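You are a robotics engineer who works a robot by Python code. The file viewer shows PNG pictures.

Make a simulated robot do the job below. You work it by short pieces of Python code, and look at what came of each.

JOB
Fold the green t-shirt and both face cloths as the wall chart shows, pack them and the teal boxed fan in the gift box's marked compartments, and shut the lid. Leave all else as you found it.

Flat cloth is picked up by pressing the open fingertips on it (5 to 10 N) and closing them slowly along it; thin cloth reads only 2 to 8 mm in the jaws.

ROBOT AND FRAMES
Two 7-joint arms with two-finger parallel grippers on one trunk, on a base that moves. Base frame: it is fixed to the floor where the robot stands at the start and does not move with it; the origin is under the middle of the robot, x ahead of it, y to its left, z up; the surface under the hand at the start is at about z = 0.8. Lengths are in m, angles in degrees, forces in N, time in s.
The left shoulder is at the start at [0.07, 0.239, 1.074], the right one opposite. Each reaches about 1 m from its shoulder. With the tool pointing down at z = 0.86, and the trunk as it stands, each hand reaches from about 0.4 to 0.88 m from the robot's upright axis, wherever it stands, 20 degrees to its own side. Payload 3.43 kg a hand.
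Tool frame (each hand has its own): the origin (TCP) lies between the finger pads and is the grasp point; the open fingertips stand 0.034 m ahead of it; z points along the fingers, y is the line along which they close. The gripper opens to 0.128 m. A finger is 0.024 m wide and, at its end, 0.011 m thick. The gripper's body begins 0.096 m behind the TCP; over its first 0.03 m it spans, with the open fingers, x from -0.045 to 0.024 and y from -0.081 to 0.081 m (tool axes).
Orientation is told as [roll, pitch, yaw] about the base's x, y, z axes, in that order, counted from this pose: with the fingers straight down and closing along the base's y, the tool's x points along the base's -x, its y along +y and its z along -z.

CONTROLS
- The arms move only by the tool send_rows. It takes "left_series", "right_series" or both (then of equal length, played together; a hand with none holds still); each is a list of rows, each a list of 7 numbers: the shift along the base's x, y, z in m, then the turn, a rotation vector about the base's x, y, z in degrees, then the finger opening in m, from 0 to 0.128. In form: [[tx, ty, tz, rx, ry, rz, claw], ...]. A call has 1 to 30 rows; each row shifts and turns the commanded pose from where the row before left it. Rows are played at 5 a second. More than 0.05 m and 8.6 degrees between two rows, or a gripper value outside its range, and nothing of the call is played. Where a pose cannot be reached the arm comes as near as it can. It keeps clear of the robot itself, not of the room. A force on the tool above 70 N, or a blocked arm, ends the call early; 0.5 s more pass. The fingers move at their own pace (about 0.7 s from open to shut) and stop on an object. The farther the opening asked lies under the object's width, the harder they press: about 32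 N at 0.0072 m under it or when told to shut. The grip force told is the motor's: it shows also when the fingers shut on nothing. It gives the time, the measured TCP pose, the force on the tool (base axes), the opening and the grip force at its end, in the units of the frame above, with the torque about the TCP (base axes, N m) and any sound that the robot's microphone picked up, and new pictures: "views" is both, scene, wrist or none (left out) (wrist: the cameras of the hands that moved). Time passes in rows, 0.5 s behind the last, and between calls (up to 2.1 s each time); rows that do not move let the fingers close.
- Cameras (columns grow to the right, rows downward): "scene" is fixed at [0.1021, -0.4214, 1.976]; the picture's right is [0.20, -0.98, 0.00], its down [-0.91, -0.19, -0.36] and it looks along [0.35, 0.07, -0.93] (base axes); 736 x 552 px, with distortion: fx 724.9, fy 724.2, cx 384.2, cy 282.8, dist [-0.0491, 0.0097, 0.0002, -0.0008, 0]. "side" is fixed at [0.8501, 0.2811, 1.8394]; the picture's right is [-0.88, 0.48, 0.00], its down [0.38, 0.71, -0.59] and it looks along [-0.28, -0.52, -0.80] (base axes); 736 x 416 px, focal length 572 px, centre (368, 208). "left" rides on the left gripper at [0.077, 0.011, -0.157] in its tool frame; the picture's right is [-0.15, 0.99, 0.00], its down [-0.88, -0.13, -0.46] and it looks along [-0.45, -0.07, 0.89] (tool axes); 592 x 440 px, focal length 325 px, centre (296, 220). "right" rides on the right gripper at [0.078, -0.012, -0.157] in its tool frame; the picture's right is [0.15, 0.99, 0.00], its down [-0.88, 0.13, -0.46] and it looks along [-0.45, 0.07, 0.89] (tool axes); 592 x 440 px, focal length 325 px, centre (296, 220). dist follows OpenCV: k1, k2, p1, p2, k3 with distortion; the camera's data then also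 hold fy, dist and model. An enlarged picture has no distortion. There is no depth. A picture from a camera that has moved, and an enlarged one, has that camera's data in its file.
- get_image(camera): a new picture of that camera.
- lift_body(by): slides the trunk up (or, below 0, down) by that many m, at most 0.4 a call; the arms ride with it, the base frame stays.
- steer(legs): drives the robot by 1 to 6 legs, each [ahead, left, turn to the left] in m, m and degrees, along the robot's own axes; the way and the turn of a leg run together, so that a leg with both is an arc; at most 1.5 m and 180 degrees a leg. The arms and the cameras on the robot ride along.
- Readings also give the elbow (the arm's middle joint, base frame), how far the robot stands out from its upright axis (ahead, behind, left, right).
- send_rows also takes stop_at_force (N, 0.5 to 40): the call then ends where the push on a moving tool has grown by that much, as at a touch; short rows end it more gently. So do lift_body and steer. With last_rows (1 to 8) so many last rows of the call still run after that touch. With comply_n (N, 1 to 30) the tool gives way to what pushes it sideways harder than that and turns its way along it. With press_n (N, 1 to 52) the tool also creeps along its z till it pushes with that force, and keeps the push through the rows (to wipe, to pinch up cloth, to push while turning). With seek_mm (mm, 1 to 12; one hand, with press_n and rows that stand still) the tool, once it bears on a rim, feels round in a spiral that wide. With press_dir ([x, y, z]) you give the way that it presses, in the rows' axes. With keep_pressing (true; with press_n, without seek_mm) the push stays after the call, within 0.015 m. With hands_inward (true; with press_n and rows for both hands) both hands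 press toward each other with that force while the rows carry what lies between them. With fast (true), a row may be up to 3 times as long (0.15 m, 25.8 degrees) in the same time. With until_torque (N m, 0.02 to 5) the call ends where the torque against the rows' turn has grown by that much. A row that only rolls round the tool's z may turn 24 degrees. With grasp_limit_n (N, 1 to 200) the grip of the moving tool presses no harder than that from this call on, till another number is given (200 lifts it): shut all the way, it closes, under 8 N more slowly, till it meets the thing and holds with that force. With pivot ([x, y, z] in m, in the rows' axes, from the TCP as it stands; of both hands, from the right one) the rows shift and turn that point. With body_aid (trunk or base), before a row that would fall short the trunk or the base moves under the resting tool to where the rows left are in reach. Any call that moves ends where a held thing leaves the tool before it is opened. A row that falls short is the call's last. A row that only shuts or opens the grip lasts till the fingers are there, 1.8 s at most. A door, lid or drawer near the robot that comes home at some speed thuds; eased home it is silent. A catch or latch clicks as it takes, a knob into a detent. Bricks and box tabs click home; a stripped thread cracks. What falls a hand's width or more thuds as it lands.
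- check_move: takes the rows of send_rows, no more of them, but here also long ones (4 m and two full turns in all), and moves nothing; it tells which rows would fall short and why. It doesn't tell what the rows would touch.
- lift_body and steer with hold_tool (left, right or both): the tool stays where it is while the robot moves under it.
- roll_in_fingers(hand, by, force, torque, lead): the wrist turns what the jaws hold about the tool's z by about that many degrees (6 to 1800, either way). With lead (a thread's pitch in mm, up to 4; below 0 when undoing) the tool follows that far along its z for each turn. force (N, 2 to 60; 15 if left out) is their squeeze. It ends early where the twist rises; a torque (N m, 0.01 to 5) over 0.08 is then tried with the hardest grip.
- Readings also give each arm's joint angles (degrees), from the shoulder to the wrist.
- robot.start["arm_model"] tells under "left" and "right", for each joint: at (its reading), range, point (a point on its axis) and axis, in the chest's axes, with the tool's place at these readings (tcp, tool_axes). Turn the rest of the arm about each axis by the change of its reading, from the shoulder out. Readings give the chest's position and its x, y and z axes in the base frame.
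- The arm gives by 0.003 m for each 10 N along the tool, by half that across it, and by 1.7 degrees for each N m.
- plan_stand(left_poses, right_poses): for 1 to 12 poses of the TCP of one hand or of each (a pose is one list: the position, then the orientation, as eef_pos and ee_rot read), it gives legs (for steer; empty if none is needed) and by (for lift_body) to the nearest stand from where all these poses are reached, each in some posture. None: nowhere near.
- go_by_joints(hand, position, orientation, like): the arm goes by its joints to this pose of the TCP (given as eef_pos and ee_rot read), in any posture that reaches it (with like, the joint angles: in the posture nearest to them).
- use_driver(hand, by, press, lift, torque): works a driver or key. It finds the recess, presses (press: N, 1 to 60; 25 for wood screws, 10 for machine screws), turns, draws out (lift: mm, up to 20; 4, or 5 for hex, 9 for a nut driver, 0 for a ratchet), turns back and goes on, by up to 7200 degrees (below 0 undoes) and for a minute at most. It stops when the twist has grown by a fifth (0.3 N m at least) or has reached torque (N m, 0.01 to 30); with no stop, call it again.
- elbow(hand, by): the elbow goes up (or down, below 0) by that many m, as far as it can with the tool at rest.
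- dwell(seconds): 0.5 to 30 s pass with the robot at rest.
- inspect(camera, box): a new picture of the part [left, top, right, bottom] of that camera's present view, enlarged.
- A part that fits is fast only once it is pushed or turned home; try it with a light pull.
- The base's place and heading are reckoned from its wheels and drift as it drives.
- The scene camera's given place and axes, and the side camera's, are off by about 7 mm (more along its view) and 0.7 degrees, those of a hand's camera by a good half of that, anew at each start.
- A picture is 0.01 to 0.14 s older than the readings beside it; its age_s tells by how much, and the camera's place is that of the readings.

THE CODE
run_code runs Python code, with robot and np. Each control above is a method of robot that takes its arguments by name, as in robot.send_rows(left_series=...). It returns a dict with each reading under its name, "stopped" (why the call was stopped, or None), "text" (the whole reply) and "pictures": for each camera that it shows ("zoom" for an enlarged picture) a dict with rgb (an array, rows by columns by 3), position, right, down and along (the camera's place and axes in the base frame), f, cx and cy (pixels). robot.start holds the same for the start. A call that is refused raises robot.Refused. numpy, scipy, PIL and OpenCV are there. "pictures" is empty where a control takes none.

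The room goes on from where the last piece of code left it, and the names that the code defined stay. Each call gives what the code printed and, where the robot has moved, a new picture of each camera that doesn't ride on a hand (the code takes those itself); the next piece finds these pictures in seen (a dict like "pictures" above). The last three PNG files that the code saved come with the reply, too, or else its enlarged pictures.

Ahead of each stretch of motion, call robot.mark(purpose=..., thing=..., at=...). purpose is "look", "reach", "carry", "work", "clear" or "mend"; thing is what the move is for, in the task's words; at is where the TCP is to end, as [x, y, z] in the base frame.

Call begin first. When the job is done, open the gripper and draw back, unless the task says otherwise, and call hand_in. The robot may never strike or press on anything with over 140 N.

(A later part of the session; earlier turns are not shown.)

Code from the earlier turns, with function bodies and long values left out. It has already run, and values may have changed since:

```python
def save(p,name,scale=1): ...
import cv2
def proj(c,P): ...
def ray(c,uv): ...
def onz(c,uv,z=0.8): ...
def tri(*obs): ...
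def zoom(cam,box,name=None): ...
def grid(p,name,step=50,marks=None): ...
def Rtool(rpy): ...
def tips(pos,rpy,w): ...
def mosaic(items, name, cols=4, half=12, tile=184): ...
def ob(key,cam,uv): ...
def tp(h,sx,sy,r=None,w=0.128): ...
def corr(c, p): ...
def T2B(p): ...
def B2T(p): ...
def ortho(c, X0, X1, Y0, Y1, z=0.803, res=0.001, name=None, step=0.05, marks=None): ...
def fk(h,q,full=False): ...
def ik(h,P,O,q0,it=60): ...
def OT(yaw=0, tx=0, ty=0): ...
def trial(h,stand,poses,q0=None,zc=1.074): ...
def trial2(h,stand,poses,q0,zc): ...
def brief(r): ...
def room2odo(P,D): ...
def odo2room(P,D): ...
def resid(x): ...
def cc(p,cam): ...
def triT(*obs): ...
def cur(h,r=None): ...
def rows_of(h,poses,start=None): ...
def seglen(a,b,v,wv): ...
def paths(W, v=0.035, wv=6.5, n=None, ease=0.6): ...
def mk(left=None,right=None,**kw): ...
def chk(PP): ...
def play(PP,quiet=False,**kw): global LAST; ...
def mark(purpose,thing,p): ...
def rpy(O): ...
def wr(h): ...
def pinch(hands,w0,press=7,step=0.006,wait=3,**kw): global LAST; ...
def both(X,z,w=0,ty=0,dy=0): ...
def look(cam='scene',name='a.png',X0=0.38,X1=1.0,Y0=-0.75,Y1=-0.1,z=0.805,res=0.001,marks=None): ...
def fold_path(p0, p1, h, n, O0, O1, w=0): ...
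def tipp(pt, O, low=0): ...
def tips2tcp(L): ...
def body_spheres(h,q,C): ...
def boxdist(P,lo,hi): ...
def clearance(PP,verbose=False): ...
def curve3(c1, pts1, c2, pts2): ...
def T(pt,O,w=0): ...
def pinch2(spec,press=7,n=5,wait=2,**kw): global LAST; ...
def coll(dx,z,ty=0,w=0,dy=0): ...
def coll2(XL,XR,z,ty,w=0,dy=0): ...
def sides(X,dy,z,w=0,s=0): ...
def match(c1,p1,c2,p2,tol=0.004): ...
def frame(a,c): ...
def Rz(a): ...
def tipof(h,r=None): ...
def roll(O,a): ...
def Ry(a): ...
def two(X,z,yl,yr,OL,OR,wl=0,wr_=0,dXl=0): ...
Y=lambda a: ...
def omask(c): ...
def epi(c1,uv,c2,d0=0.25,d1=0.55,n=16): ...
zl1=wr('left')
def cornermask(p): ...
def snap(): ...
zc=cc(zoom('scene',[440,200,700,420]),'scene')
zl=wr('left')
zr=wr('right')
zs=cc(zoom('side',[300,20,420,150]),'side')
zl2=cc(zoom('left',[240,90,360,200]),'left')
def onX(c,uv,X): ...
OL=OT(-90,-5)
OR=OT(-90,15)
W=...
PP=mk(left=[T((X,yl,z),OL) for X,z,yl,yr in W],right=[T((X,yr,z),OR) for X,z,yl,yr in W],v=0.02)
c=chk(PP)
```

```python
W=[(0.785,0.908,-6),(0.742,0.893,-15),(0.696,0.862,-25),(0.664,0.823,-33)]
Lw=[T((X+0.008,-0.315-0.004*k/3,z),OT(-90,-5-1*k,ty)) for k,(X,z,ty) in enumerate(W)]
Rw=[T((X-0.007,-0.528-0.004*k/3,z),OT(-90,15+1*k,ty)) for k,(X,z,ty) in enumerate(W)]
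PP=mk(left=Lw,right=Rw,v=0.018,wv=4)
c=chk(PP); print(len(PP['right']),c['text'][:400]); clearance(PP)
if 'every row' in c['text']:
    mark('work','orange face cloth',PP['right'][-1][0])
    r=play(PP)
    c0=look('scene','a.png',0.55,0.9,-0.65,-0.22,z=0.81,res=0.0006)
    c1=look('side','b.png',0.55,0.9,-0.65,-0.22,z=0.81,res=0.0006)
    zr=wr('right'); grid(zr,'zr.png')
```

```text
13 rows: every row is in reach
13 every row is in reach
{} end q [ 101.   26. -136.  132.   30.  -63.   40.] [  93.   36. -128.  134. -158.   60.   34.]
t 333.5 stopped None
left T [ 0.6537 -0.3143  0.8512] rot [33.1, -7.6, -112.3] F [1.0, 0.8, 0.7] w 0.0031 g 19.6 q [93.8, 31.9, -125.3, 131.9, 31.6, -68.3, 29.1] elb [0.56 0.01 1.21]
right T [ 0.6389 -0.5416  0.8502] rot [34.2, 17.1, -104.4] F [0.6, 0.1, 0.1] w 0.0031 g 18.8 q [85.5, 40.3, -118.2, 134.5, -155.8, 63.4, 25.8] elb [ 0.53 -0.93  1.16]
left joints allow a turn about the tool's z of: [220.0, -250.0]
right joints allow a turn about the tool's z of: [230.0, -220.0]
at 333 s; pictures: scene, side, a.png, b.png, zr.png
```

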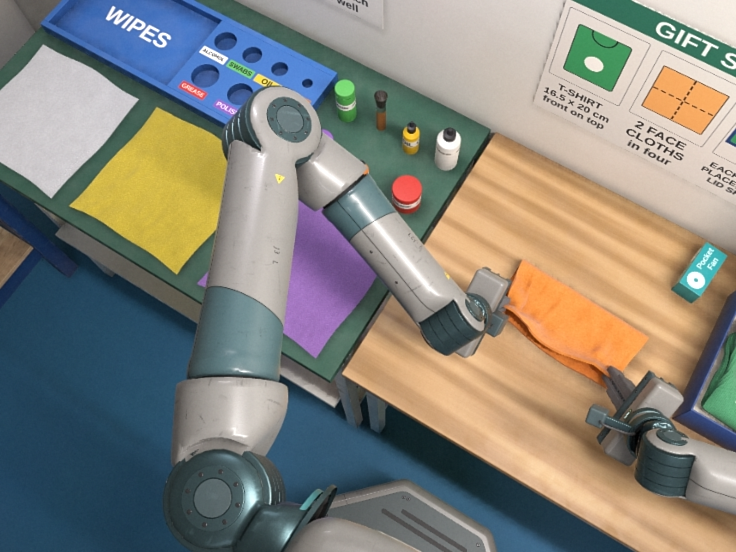

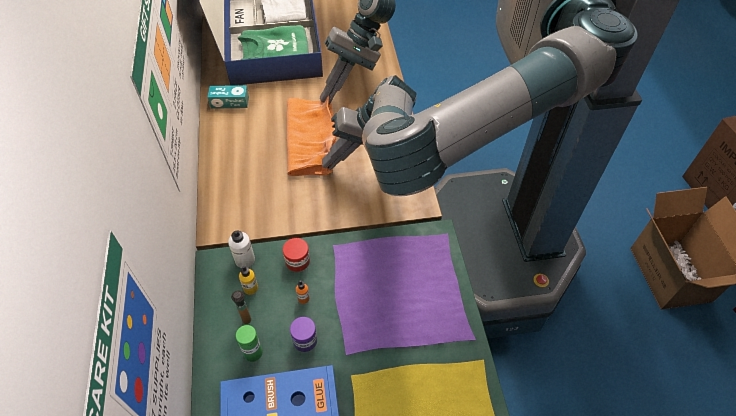

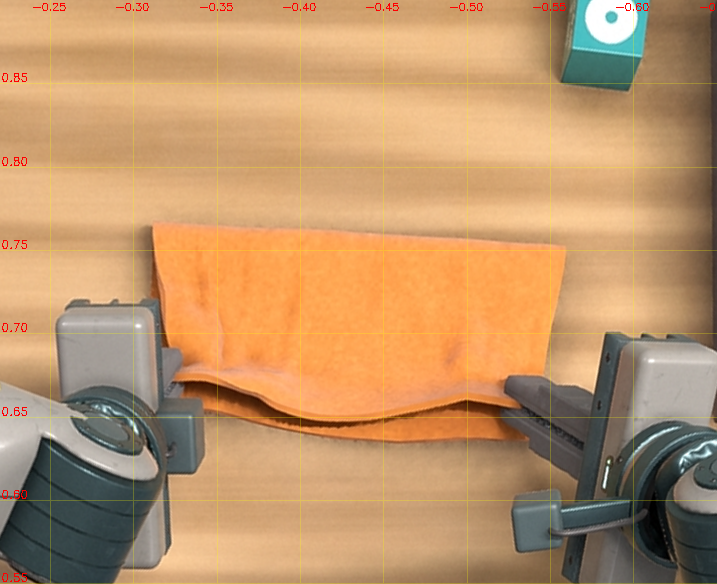

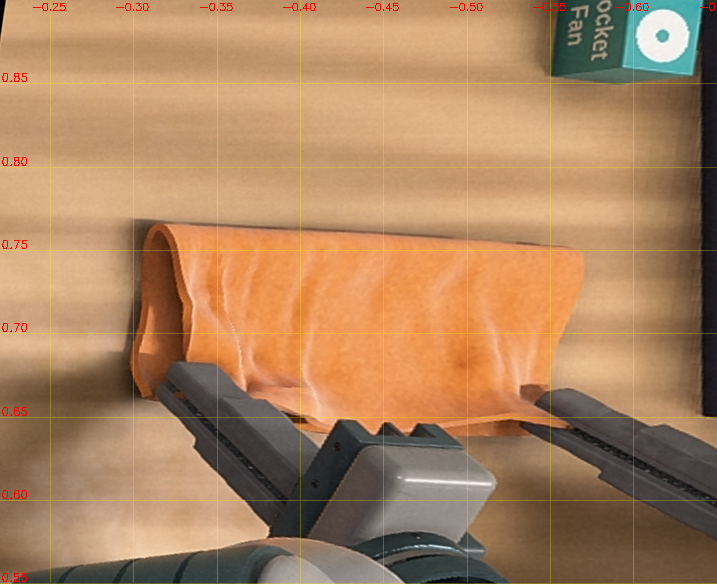

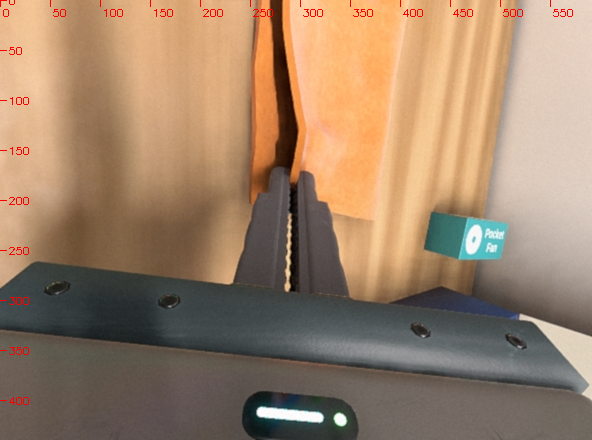

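```python
OLf=OT(-90,-8,-33); ORf=OT(-90,18,-33)
Lw=[T((0.672,-0.319,0.823),OLf,0.012),T((0.668,-0.28,0.828),OLf,0.014),T((0.655,-0.255,0.87),OT(-90,-10,-28),0.03),T((0.63,-0.235,0.93),OT(-90,-14,-20),0.04),T((0.61,-0.225,0.97),OT(-90,-18,-14),0.04)]
Rw=[T((0.657,-0.532,0.823),ORf,0.012),T((0.653,-0.572,0.828),ORf,0.014),T((0.648,-0.585,0.875),OT(-100,15,-27),0.03),T((0.675,-0.52,0.91),OT(-140,7,-13),0.044),T((0.703,-0.432,0.875),OT(-183.5),0.044)]
PP=mk(left=Lw,right=Rw,v=0.025,wv=7.5)
# hold still one row while the jaws open
PP={h:[(cur(h)[0],cur(h)[1],0.012)]*2+[(p,o,max(w,0.012)) for p,o,w in PP[h]] for h in PP}
c=chk(PP); print(len(PP['right']),c['text'][:400]); clearance(PP)
for a,b in zip(PP['left'],PP['right']): print(np.round(a[0]+a[1][:,2]*0.034,3),np.round(b[0]+b[1][:,2]*0.034,3),round(b[2],3))
```

```text
20 rows: every row is in reach
20 every row is in reach
{} end q [ 125.   55. -132.  135.   86.  -47.  -13.] [  94.   15. -105.   95.  -87.   76.   83.]
[ 0.672 -0.319  0.823] [ 0.657 -0.532  0.823] 0.012
[ 0.672 -0.319  0.823] [ 0.657 -0.532  0.823] 0.012
[ 0.672 -0.318  0.823] [ 0.657 -0.533  0.823] 0.012
[ 0.67  -0.299  0.825] [ 0.655 -0.555  0.825] 0.013
[ 0.667 -0.276  0.83 ] [ 0.652 -0.575  0.831] 0.016
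[ 0.66  -0.263  0.851] [ 0.65  -0.582  0.856] 0.023
[ 0.654 -0.254  0.872] [ 0.648 -0.585  0.876] 0.03
[ 0.65  -0.249  0.884] [ 0.649 -0.582  0.886] 0.033
[ 0.645 -0.245  0.896] [ 0.653 -0.574  0.894] 0.035
[ 0.641 -0.242  0.906] [ 0.658 -0.561  0.901] 0.037
[ 0.637 -0.239  0.915] [ 0.665 -0.547  0.906] 0.04
[ 0.633 -0.237  0.923] [ 0.671 -0.532  0.909] 0.042
[ 0.63  -0.235  0.931] [ 0.676 -0.519  0.91 ] 0.044
[ 0.626 -0.233  0.938] [ 0.68  -0.507  0.909] 0.044
[ 0.623 -0.231  0.945] [ 0.685 -0.494  0.906] 0.044
[ 0.62  -0.229  0.952] [ 0.689 -0.48   0.902] 0.044
[ 0.617 -0.227  0.958] [ 0.693 -0.466  0.896] 0.044
[ 0.614 -0.226  0.964] [ 0.698 -0.452  0.888] 0.044
[ 0.611 -0.225  0.968] [ 0.701 -0.439  0.88 ] 0.044
[ 0.61  -0.225  0.97 ] [ 0.703 -0.432  0.875] 0.044
at 333 s; pictures: scene, side
```

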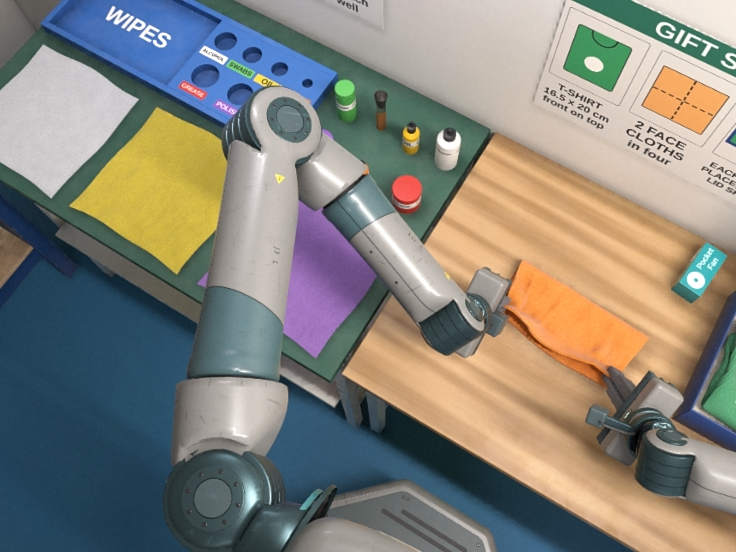

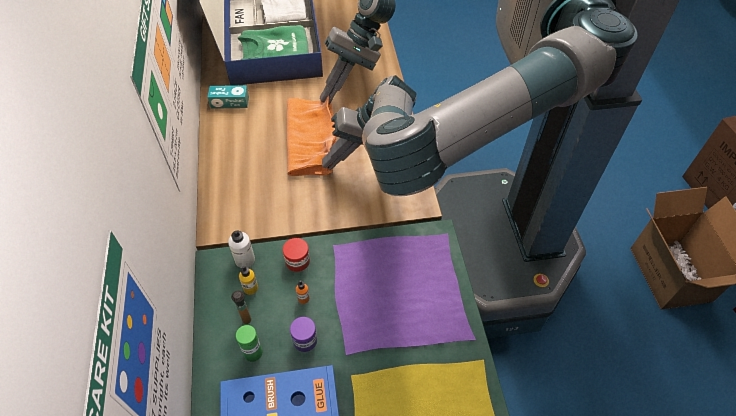

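```python
Lw=[T((0.672,-0.319,0.823),OLf,0.012),T((0.668,-0.28,0.828),OLf,0.014),T((0.66,-0.255,0.87),OT(-90,-10,-28),0.03),T((0.65,-0.23,0.93),OT(-90,-14,-16),0.04),T((0.64,-0.215,0.97),OT(-90,-18,-6),0.04)]
PP=mk(left=Lw,right=Rw,v=0.025,wv=7.5)
PP={h:[(cur(h)[0],cur(h)[1],0.012)]*2+[(p,o,max(w,0.012)) for p,o,w in PP[h]] for h in PP}
c=chk(PP); print(len(PP['right']),c['text'][:400]); clearance(PP)
if 'every row' in c['text']:
    mark('clear','orange face cloth',PP['right'][-1][0])
    r=play(PP)
    c0=look('scene','a.png',0.55,0.9,-0.65,-0.22,z=0.81,res=0.0006)
    c1=look('side','b.png',0.55,0.9,-0.65,-0.22,z=0.81,res=0.0006)
    c2=look('right','c.png',0.55,0.9,-0.65,-0.22,z=0.81,res=0.0006)
```

```text
19 rows: every row is in reach
19 every row is in reach
{} end q [ 123.   52. -131.  123.  104.  -50.  -30.] [  94.   15. -105.   95.  -87.   76.   83.]
t 338.9 stopped None
left T [ 0.6367 -0.205   1.0016] rot [6.2, -17.6, -110.5] F [0.2, 1.0, -0.4] w 0.0381 g 0.0 q [118.0, 54.4, -122.4, 123.7, 101.2, -55.4, -27.6] elb [0.43 0.14 1.32]
right T [ 0.7031 -0.4329  0.9078] rot [0.2, 0.0, 156.5] F [0.6, 0.2, 0.0] w 0.0438 g 0.1 q [93.9, 14.9, -104.5, 95.5, -87.7, 76.4, 83.8] elb [ 0.61 -0.75  1.22]
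left joints allow a turn about the tool's z of: [140.0, -210.0]
right joints allow a turn about the tool's z of: [90.0, -250.0]
at 339 s; pictures: scene, side, a.png, b.png, c.png
```

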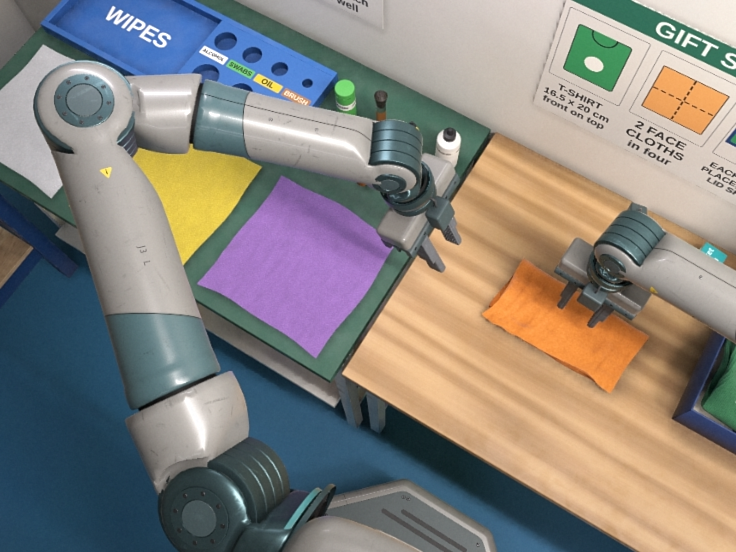

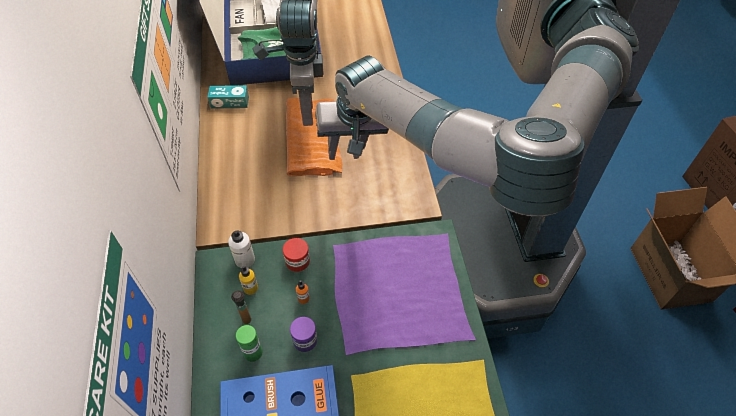

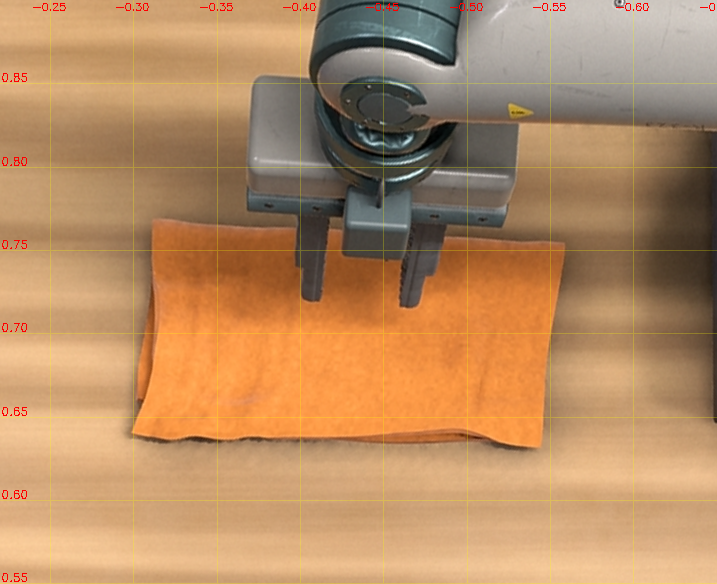

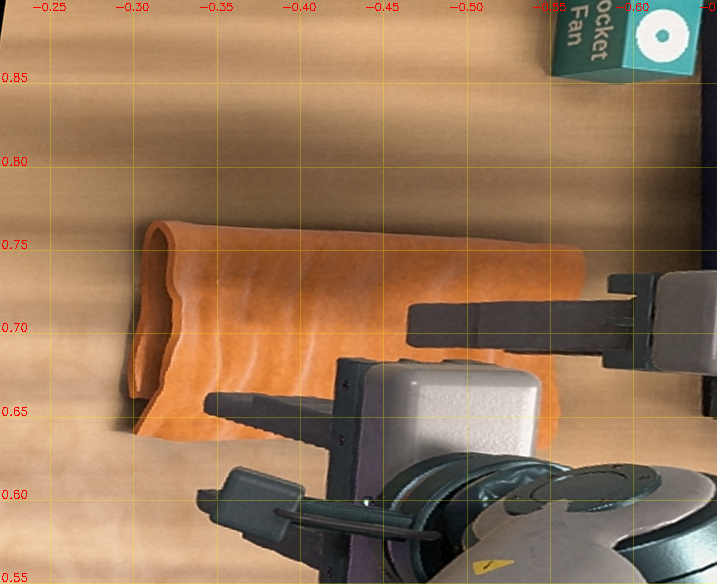

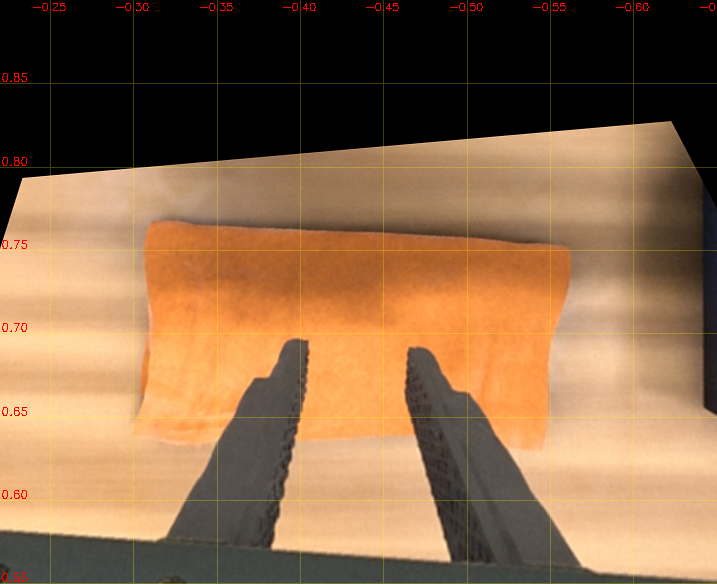

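```python
O=OT(-184.5)
PP=mk(right=[T((0.698,-0.4288,0.811),O,0.044)],v=0.025)
mark('reach','orange face cloth',PP['right'][-1][0])
r=play(PP)
r=pinch2({'right':(0,0,0)},press=8,n=6,wait=3,grasp_limit_n=20)
zr=wr('right'); grid(zr,'zr.png')
```

```text
t 340.2 stopped None
left T [ 0.6365 -0.2052  1.0016] rot [6.2, -17.6, -110.5] F [-0.3, 1.2, -0.5] w 0.0381 g 0.1 q [118.0, 54.4, -122.4, 123.8, 101.2, -55.4, -27.5] elb [0.43 0.14 1.32]
right T [ 0.6978 -0.4289  0.8457] rot [0.1, 0.3, 156.0] F [0.8, 0.3, 0.5] w 0.0438 g 0.1 q [88.7, 13.8, -107.1, 94.2, -93.1, 72.7, 85.5] elb [ 0.61 -0.74  1.19]
right joints allow a turn about the tool's z of: [90.0, -250.0]
t 343.3 stopped None
left T [ 0.6365 -0.2051  1.0016] rot [6.2, -17.6, -110.5] F [-0.1, 1.1, -0.5] w 0.0381 g 0.0 q [117.9, 54.3, -122.4, 123.7, 101.3, -55.4, -27.6] elb [0.43 0.14 1.32]
right T [ 0.6983 -0.4282  0.8413] rot [-0.2, -0.2, 155.7] F [0.4, 1.0, 7.6] w 0.0095 g 18.5 q [88.1, 13.8, -107.0, 93.5, -93.0, 72.4, 85.1] elb [ 0.61 -0.74  1.18]
at 343 s; pictures: scene, side, zr.png
```

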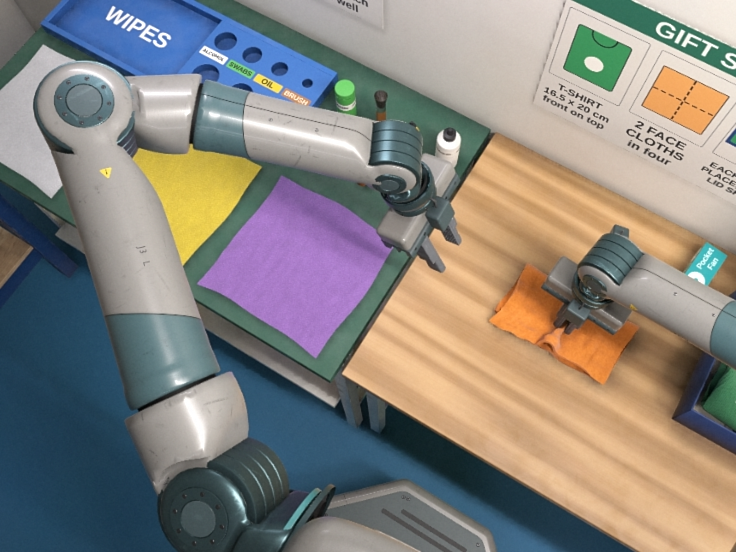

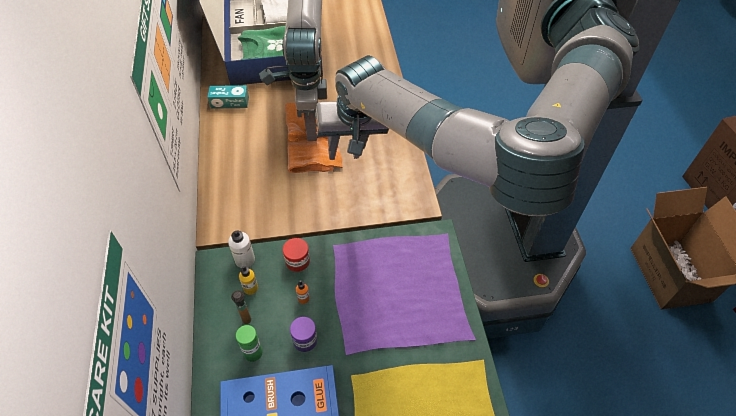

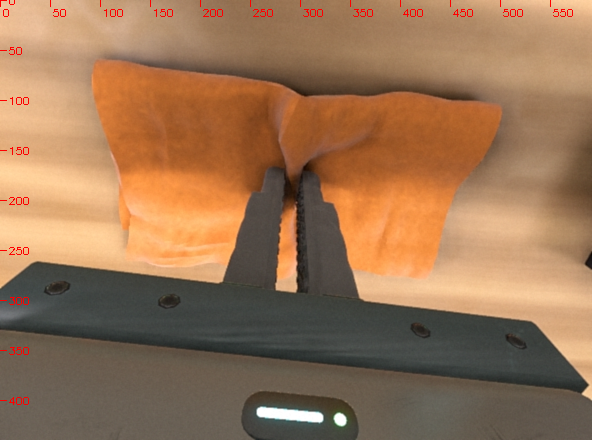

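```python
PP=mk(right=[T((0.698,-0.429,0.90),OT(-184)),T((0.70,-0.44,0.96),OT(-182)),T((0.71,-0.50,1.015),OT(-180))],v=0.025)
mark('work','orange face cloth',PP['right'][-1][0])
r=play(PP)
zl=cc(zoom('left',[150,130,450,353]),'left'); grid(zl,'zl.png')
zs=cc(zoom('side',[230,0,400,130]),'side'); grid(zs,'zs.png')
zc=cc(zoom('scene',[520,230,736,400]),'scene'); grid(zc,'zc.png')
```

```text
t 346.0 stopped None
left T [ 0.6367 -0.205   1.0016] rot [6.2, -17.6, -110.5] F [0.4, 1.5, -0.1] w 0.0381 g 0.1 q [118.0, 54.4, -122.4, 123.7, 101.3, -55.4, -27.6] elb [0.43 0.14 1.32]
right T [ 0.7094 -0.5001  1.0459] rot [0.0, 0.3, 160.1] F [0.2, 0.0, -0.5] w 0.0086 g 21.0 q [104.1, 24.2, -97.5, 99.5, -78.0, 86.2, 74.4] elb [ 0.58 -0.82  1.3 ]
right joints allow a turn about the tool's z of: [100.0, -240.0]
at 347 s; pictures: scene, side, zl.png, zs.png, zc.png
```

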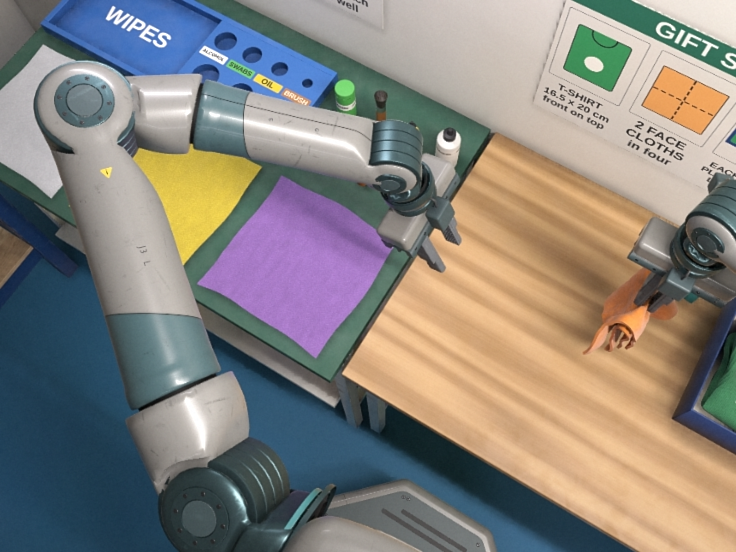

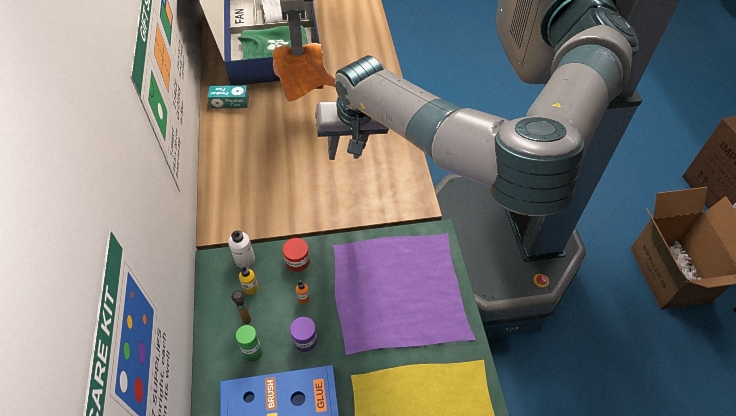

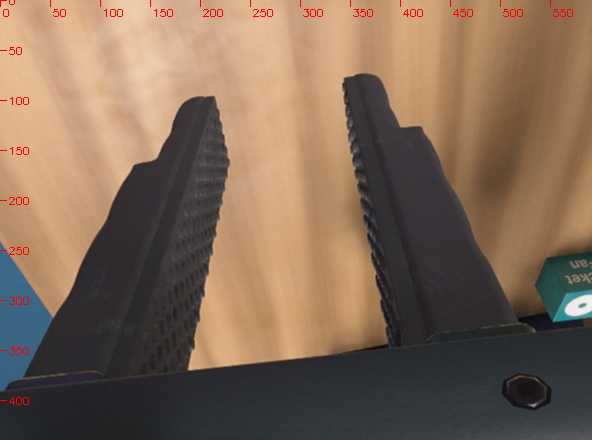

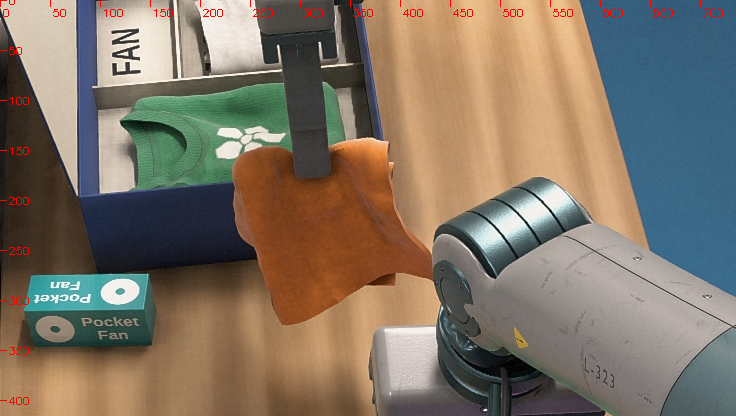

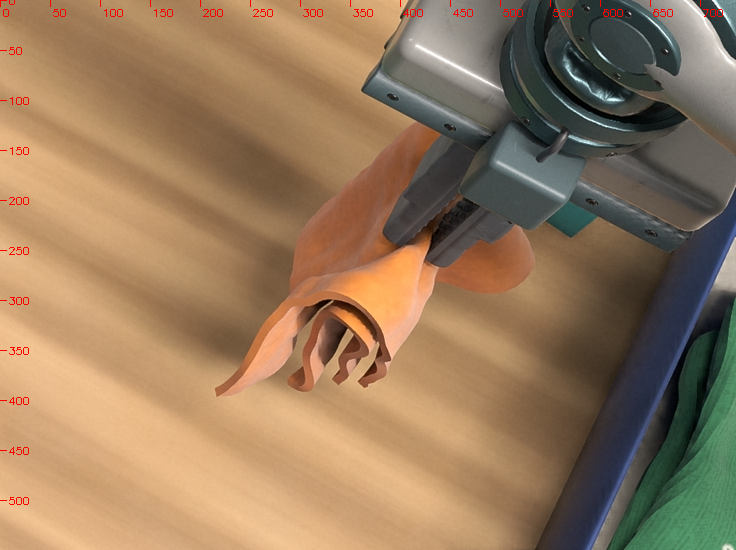

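```python
X=0.738
PP1=mk(right=[T((0.73,-0.70,1.025),OT(-180)),T((X,-0.95,1.022),OT(-180)),T((X,-1.07,1.012),OT(-180)),T((X,-1.088,0.985),Y(-4)),T((X,-1.08,0.955),Y(-10))],v=0.04)
c=chk(PP1); print(len(PP1['right']),c['text'][:400]); clearance(PP1)
if 'every row' in c['text']:
    mark('carry','orange face cloth',tipp((X,-0.903,0.843),Y(-33)))
    r=play(PP1)
    zr=wr('right'); grid(zr,'zr.png')
```

```text
18 rows: every row is in reach
18 every row is in reach
{} end q [ 118.   54. -122.  124.  101.  -55.  -28.] [ 101.   64. -105.   72.  -94.   88.    7.]
t 353.1 stopped None
left T [ 0.6366 -0.2069  1.0019] rot [6.2, -17.5, -110.5] F [0.3, 0.9, -0.5] w 0.0381 g 0.1 q [117.9, 54.4, -122.4, 123.6, 101.3, -55.4, -27.7] elb [0.43 0.14 1.32]
right T [ 0.7382 -1.0738  0.9879] rot [10.1, -0.3, 160.5] F [0.3, 0.3, -1.1] w 0.0084 g 20.5 q [101.0, 64.9, -104.5, 73.2, -94.3, 88.6, 7.9] elb [ 0.4  -1.05  1.24]
right joints allow a turn about the tool's z of: [160.0, -180.0]
at 353 s; pictures: scene, side, zr.png
```

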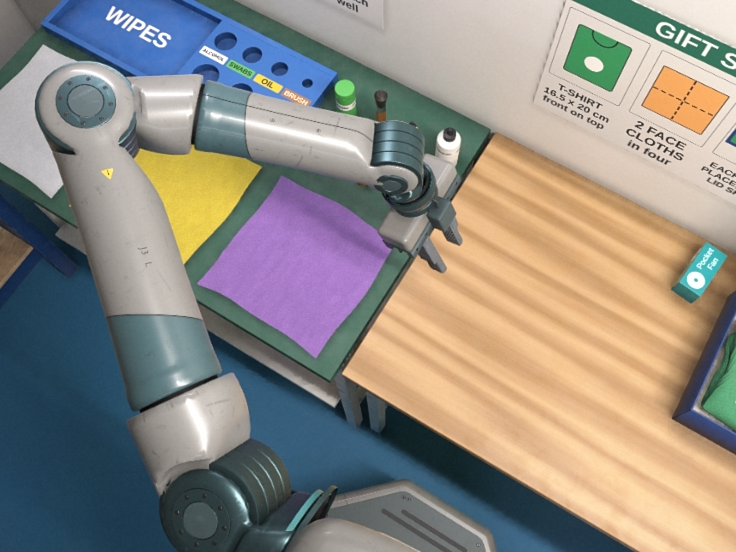

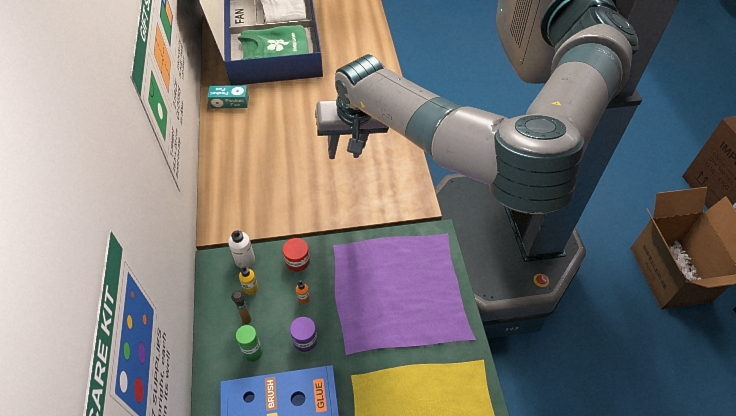

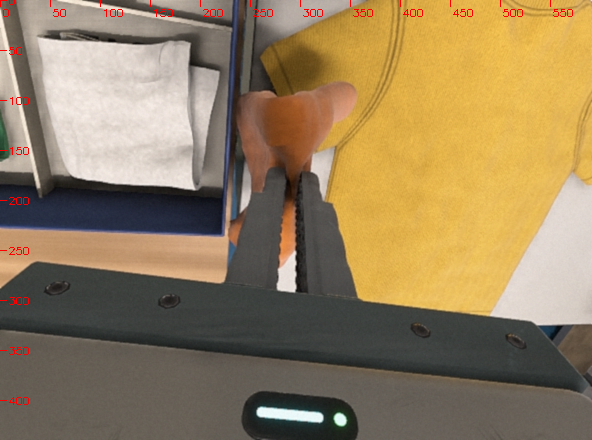

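```python
PP=mk(right=[T((X,-1.03,0.925),Y(-24)),T((X,-0.99,0.89),Y(-30)),T((X,-0.952,0.862),Y(-33)),T((X,-0.905,0.843),Y(-33))],v=0.018,wv=4)
c=chk(PP); print(len(PP['right']),c['text'][:400]); clearance(PP)
if 'every row' in c['text']:
    r=play(PP)
    zr=wr('right'); grid(zr,'zr.png')
    ortho(zr,0.62,0.92,-1.1,-0.8,z=0.83,res=0.0005,name='a.png')
```

```text
14 rows: every row is in reach
14 every row is in reach
{'box right': (0.021, 13)} end q [ 118.   54. -122.  124.  101.  -55.  -28.] [  90.   47. -113.   94. -113.   93.   51.]
t 358.7 stopped None
left T [ 0.6366 -0.2063  1.0018] rot [6.2, -17.5, -110.5] F [0.2, 0.9, -0.2] w 0.0381 g 0.0 q [118.1, 54.4, -122.3, 123.7, 101.5, -55.5, -27.7] elb [0.43 0.14 1.32]
right T [ 0.7381 -0.8863  0.8726] rot [32.9, 0.0, 160.3] F [1.0, -0.9, -0.2] w 0.0081 g 19.8 q [91.3, 47.8, -112.4, 95.3, -112.8, 93.6, 51.2] elb [ 0.5  -0.97  1.2 ]
right joints allow a turn about the tool's z of: [130.0, -220.0]
at 359 s; pictures: scene, side, zr.png, a.png
```

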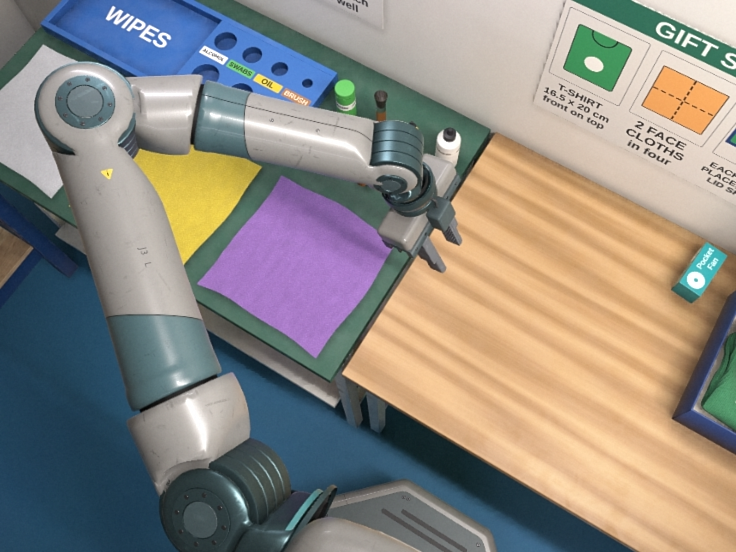

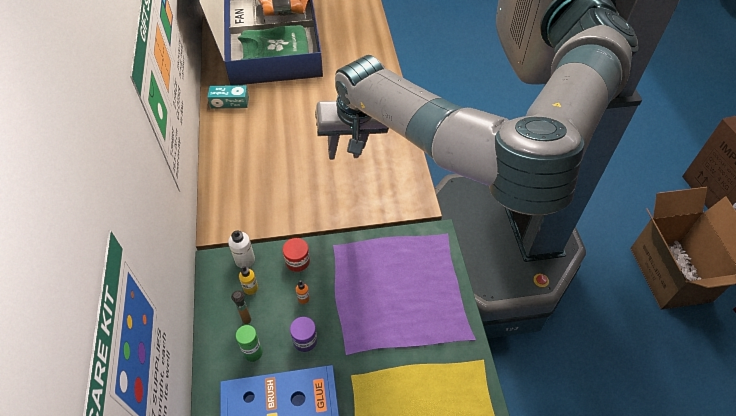

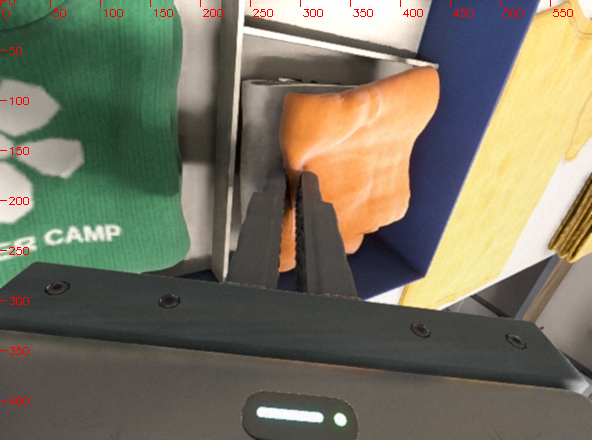

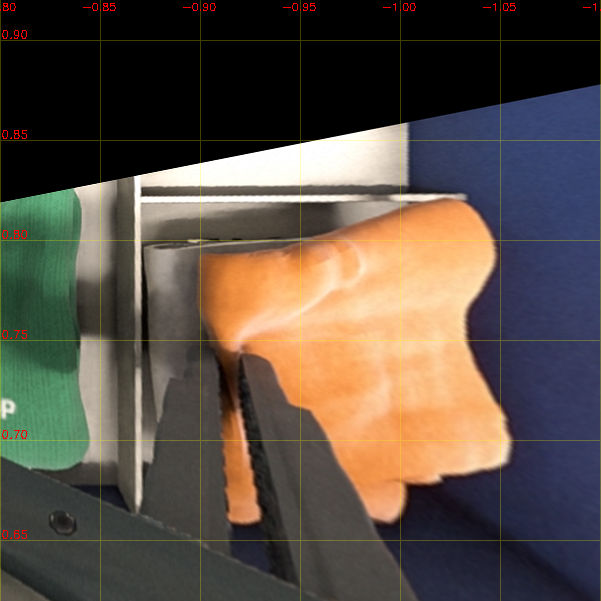

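```python
O=Y(-33); p0=np.array((X,-0.897,0.841)); a=O[:,2]
PP=mk(right=[T(p0,O,0)],v=0.01)
PP['right']+= [(PP['right'][-1][0],O,0.024)]*2
W=[T(p0,O,0.024),T(p0-a*0.035,O,0.026),T((X,-0.885,0.93),Y(-18),0.04),T((X,-0.90,0.96),Y(-6),0.05)]
PP['right']+=paths({'right':W},v=0.025)['right']
c=chk(PP); print(len(PP['right']),c['text'][:400]); clearance(PP)
if 'every row' in c['text']:
    mark('clear','orange face cloth',PP['right'][-1][0])
    r=play(PP)
    zr1=wr('right'); grid(zr1,'zr.png')
    ortho(zr1,0.62,0.92,-1.1,-0.8,z=0.835,res=0.0005,name='a.png')
    zs=cc(zoom('side',[215,0,335,70]),'side'); grid(zs,'zs.png')
```

```text
13 rows: every row is in reach
13 every row is in reach
{'box right': (0.019, 2)} end q [ 118.   54. -122.  124.  102.  -56.  -28.] [  99.   59. -100.   91.  -90.   91.   32.]
t 362.3 stopped None
left T [ 0.6367 -0.2065  1.0017] rot [6.1, -17.5, -110.5] F [-0.1, 0.9, -0.1] w 0.0381 g 0.1 q [118.1, 54.4, -122.4, 123.6, 101.4, -55.4, -27.7] elb [0.43 0.14 1.32]
right T [ 0.7382 -0.897   0.9938] rot [6.0, 0.0, 160.1] F [0.6, 0.5, -0.7] w 0.0513 g 0.1 q [99.7, 59.5, -100.0, 91.9, -90.4, 91.2, 32.2] elb [ 0.43 -1.02  1.24]
right joints allow a turn about the tool's z of: [140.0, -200.0]
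at 362 s; pictures: scene, side, zr.png, a.png, zs.png
```

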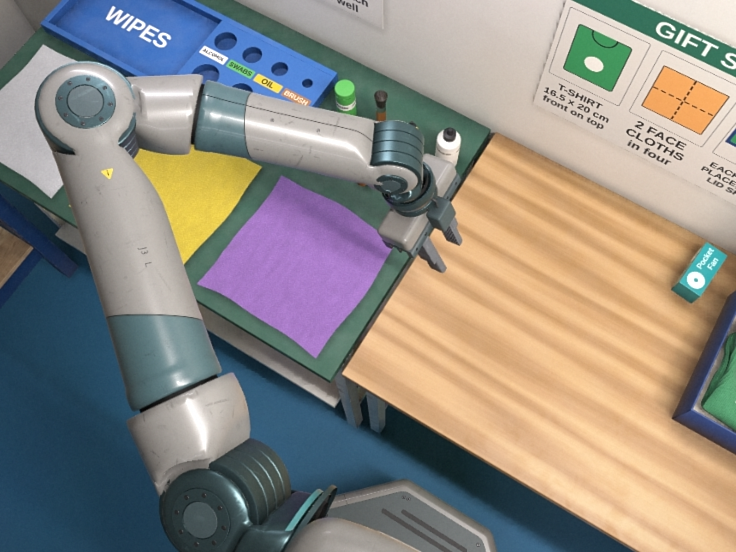

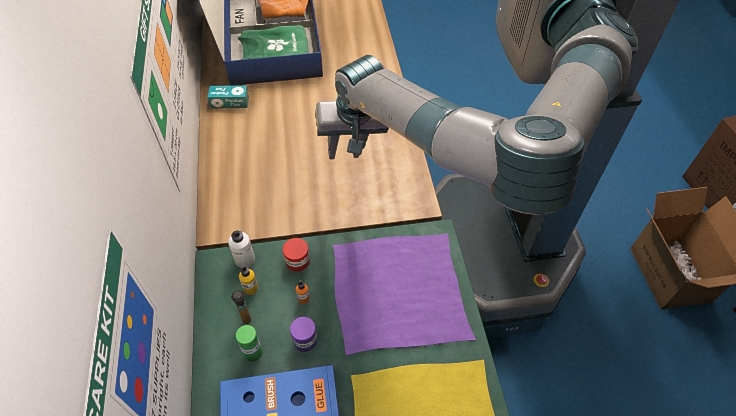

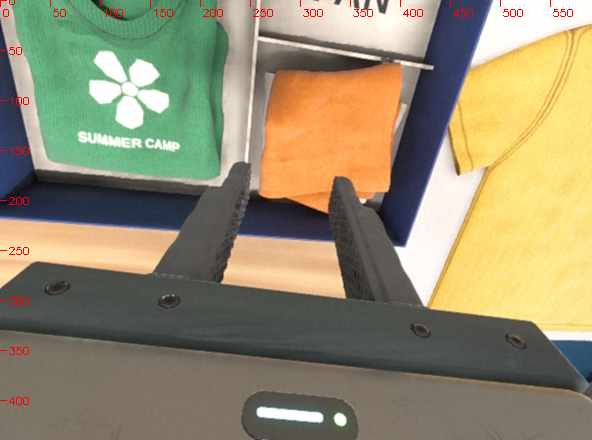

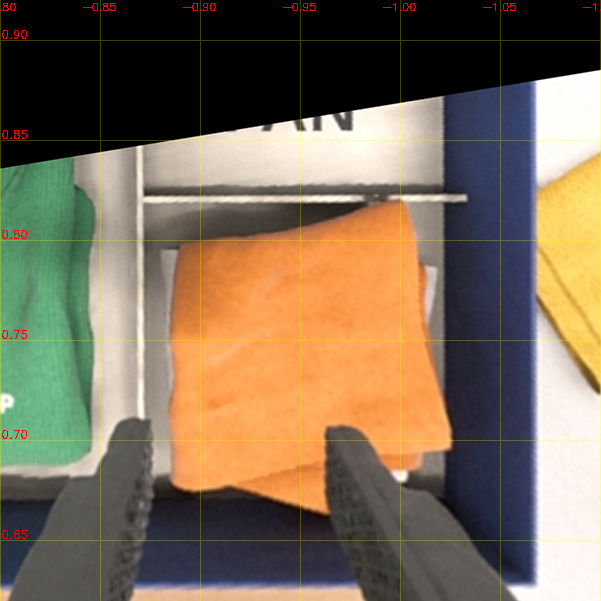

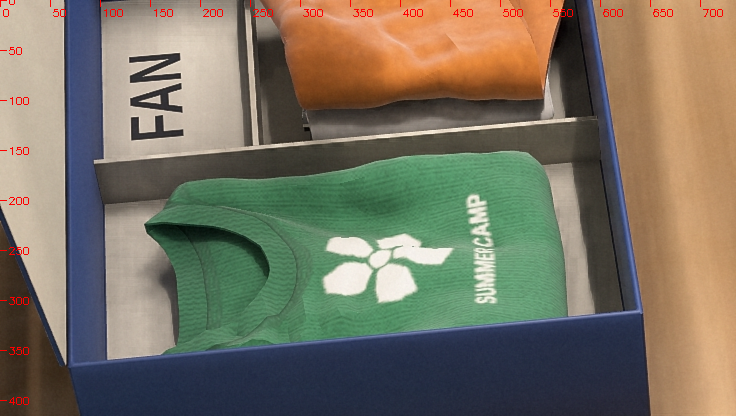

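```python
zr2=cc(zoom('right',[235,40,435,230]),'right'); grid(zr2,'zr2.png')
ortho(zr2,0.63,0.85,-1.07,-0.85,z=0.835,res=0.0003,name='a.png')
zs2=cc(zoom('side',[250,0,320,30]),'side'); grid(zs2,'zs2.png')
```

```text
at 362 s; pictures: zr2.png, a.png, zs2.png
```

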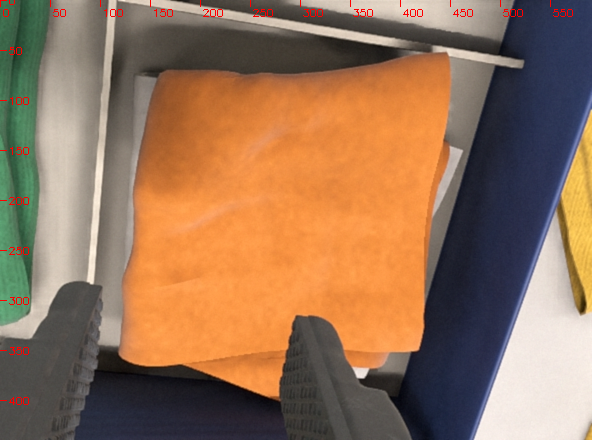

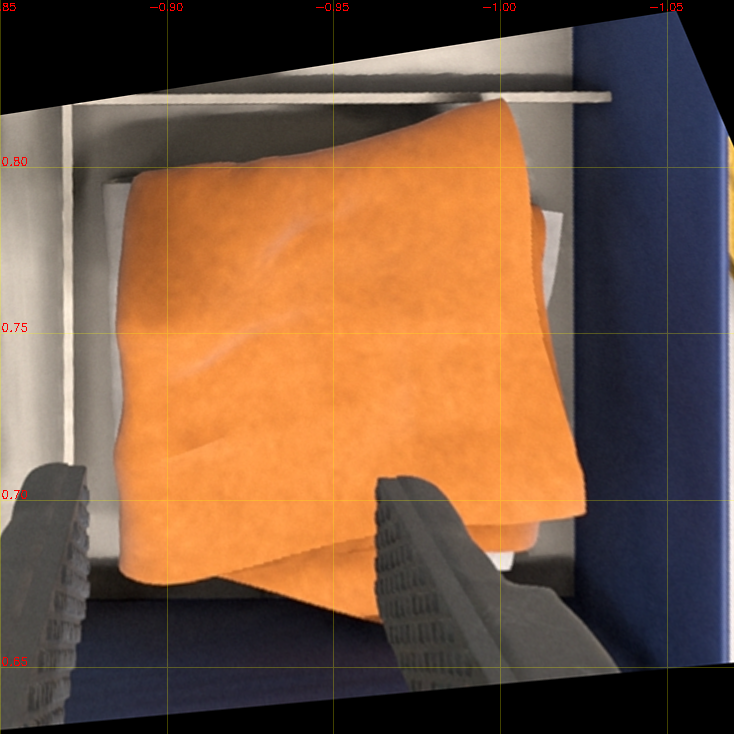

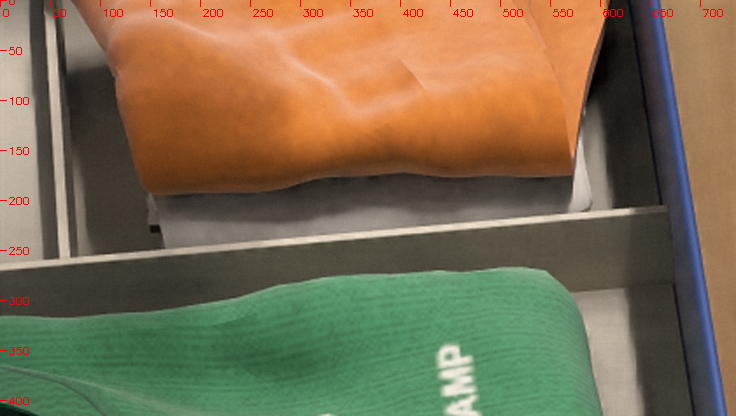

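```python
print(triT((zs2,(143,186)),(zr2,(160,72))),triT((zs2,(573,172)),(zr2,(122,355))))
print('white',triT((zs2,(160,205)),(zr2,(137,77))))
print('far edge'); curve3(zs2,[(125,120),(115,75),(95,35),(72,2)],zr2,[(160,72),(220,71),(280,73),(350,67),(400,57),(448,53)])
print('near edge'); curve3(zs2,[(560,110),(548,60),(532,10)],zr2,[(122,355),(180,364),(250,355),(340,350),(420,350)])
print('near edge low'); curve3(zs2,[(585,105),(597,55),(607,10)],zr2,[(185,365),(230,382),(280,399)])
```

```text
(array([ 0.7967, -0.8903,  0.8345]), [0.0006, 0.0006]) (array([ 0.6776, -0.8875,  0.8296]), [0.001, 0.001])
white (array([ 0.793 , -0.8819,  0.8338]), [0.0012, 0.0012])
far edge
(125, 120) [ 0.7981 -0.889   0.8565] [0.0003, 0.0003]
(115, 75) [ 0.7988 -0.8881  0.8711] [0.0004, 0.0004]
(95, 35) [ 0.805  -0.9361  0.8521] [0.0, 0.0]
(72, 2) [ 0.8118 -0.9671  0.8426] [0.0, 0.0]
near edge
(560, 110) [ 0.68   -0.901   0.8398] [0.0, 0.0]
(548, 60) [ 0.6814 -0.9323  0.8346] [0.0, 0.0]
(532, 10) [ 0.6837 -0.9792  0.8196] [0.0, 0.0]
near edge low
(585, 105) [ 0.6726 -0.9208  0.827 ] [0.0, 0.0]
(597, 55) [ 0.6674 -0.9413  0.8288] [0.0, 0.0]
(607, 10) [ 0.6628 -0.961   0.8297] [0.0, 0.0]
at 362 s; pictures: none, as the robot has not moved
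```

```python
zcf=cc(zoom('scene',[655,230,736,315]),'scene'); grid(zcf,'zcf.png')
zsf=cc(zoom('side',[185,0,330,125]),'side'); grid(zsf,'zsf.png')
im=cv2.resize(zl1['rgb'][0:220,380:592],None,fx=3,fy=3,interpolation=cv2.INTER_CUBIC)
im=np.clip((im.astype(float)-150)*2.4,0,255).astype(np.uint8); grid(im,'lid1.png')
```

```text
at 362 s; pictures: zcf.png, zsf.png, lid1.png
```

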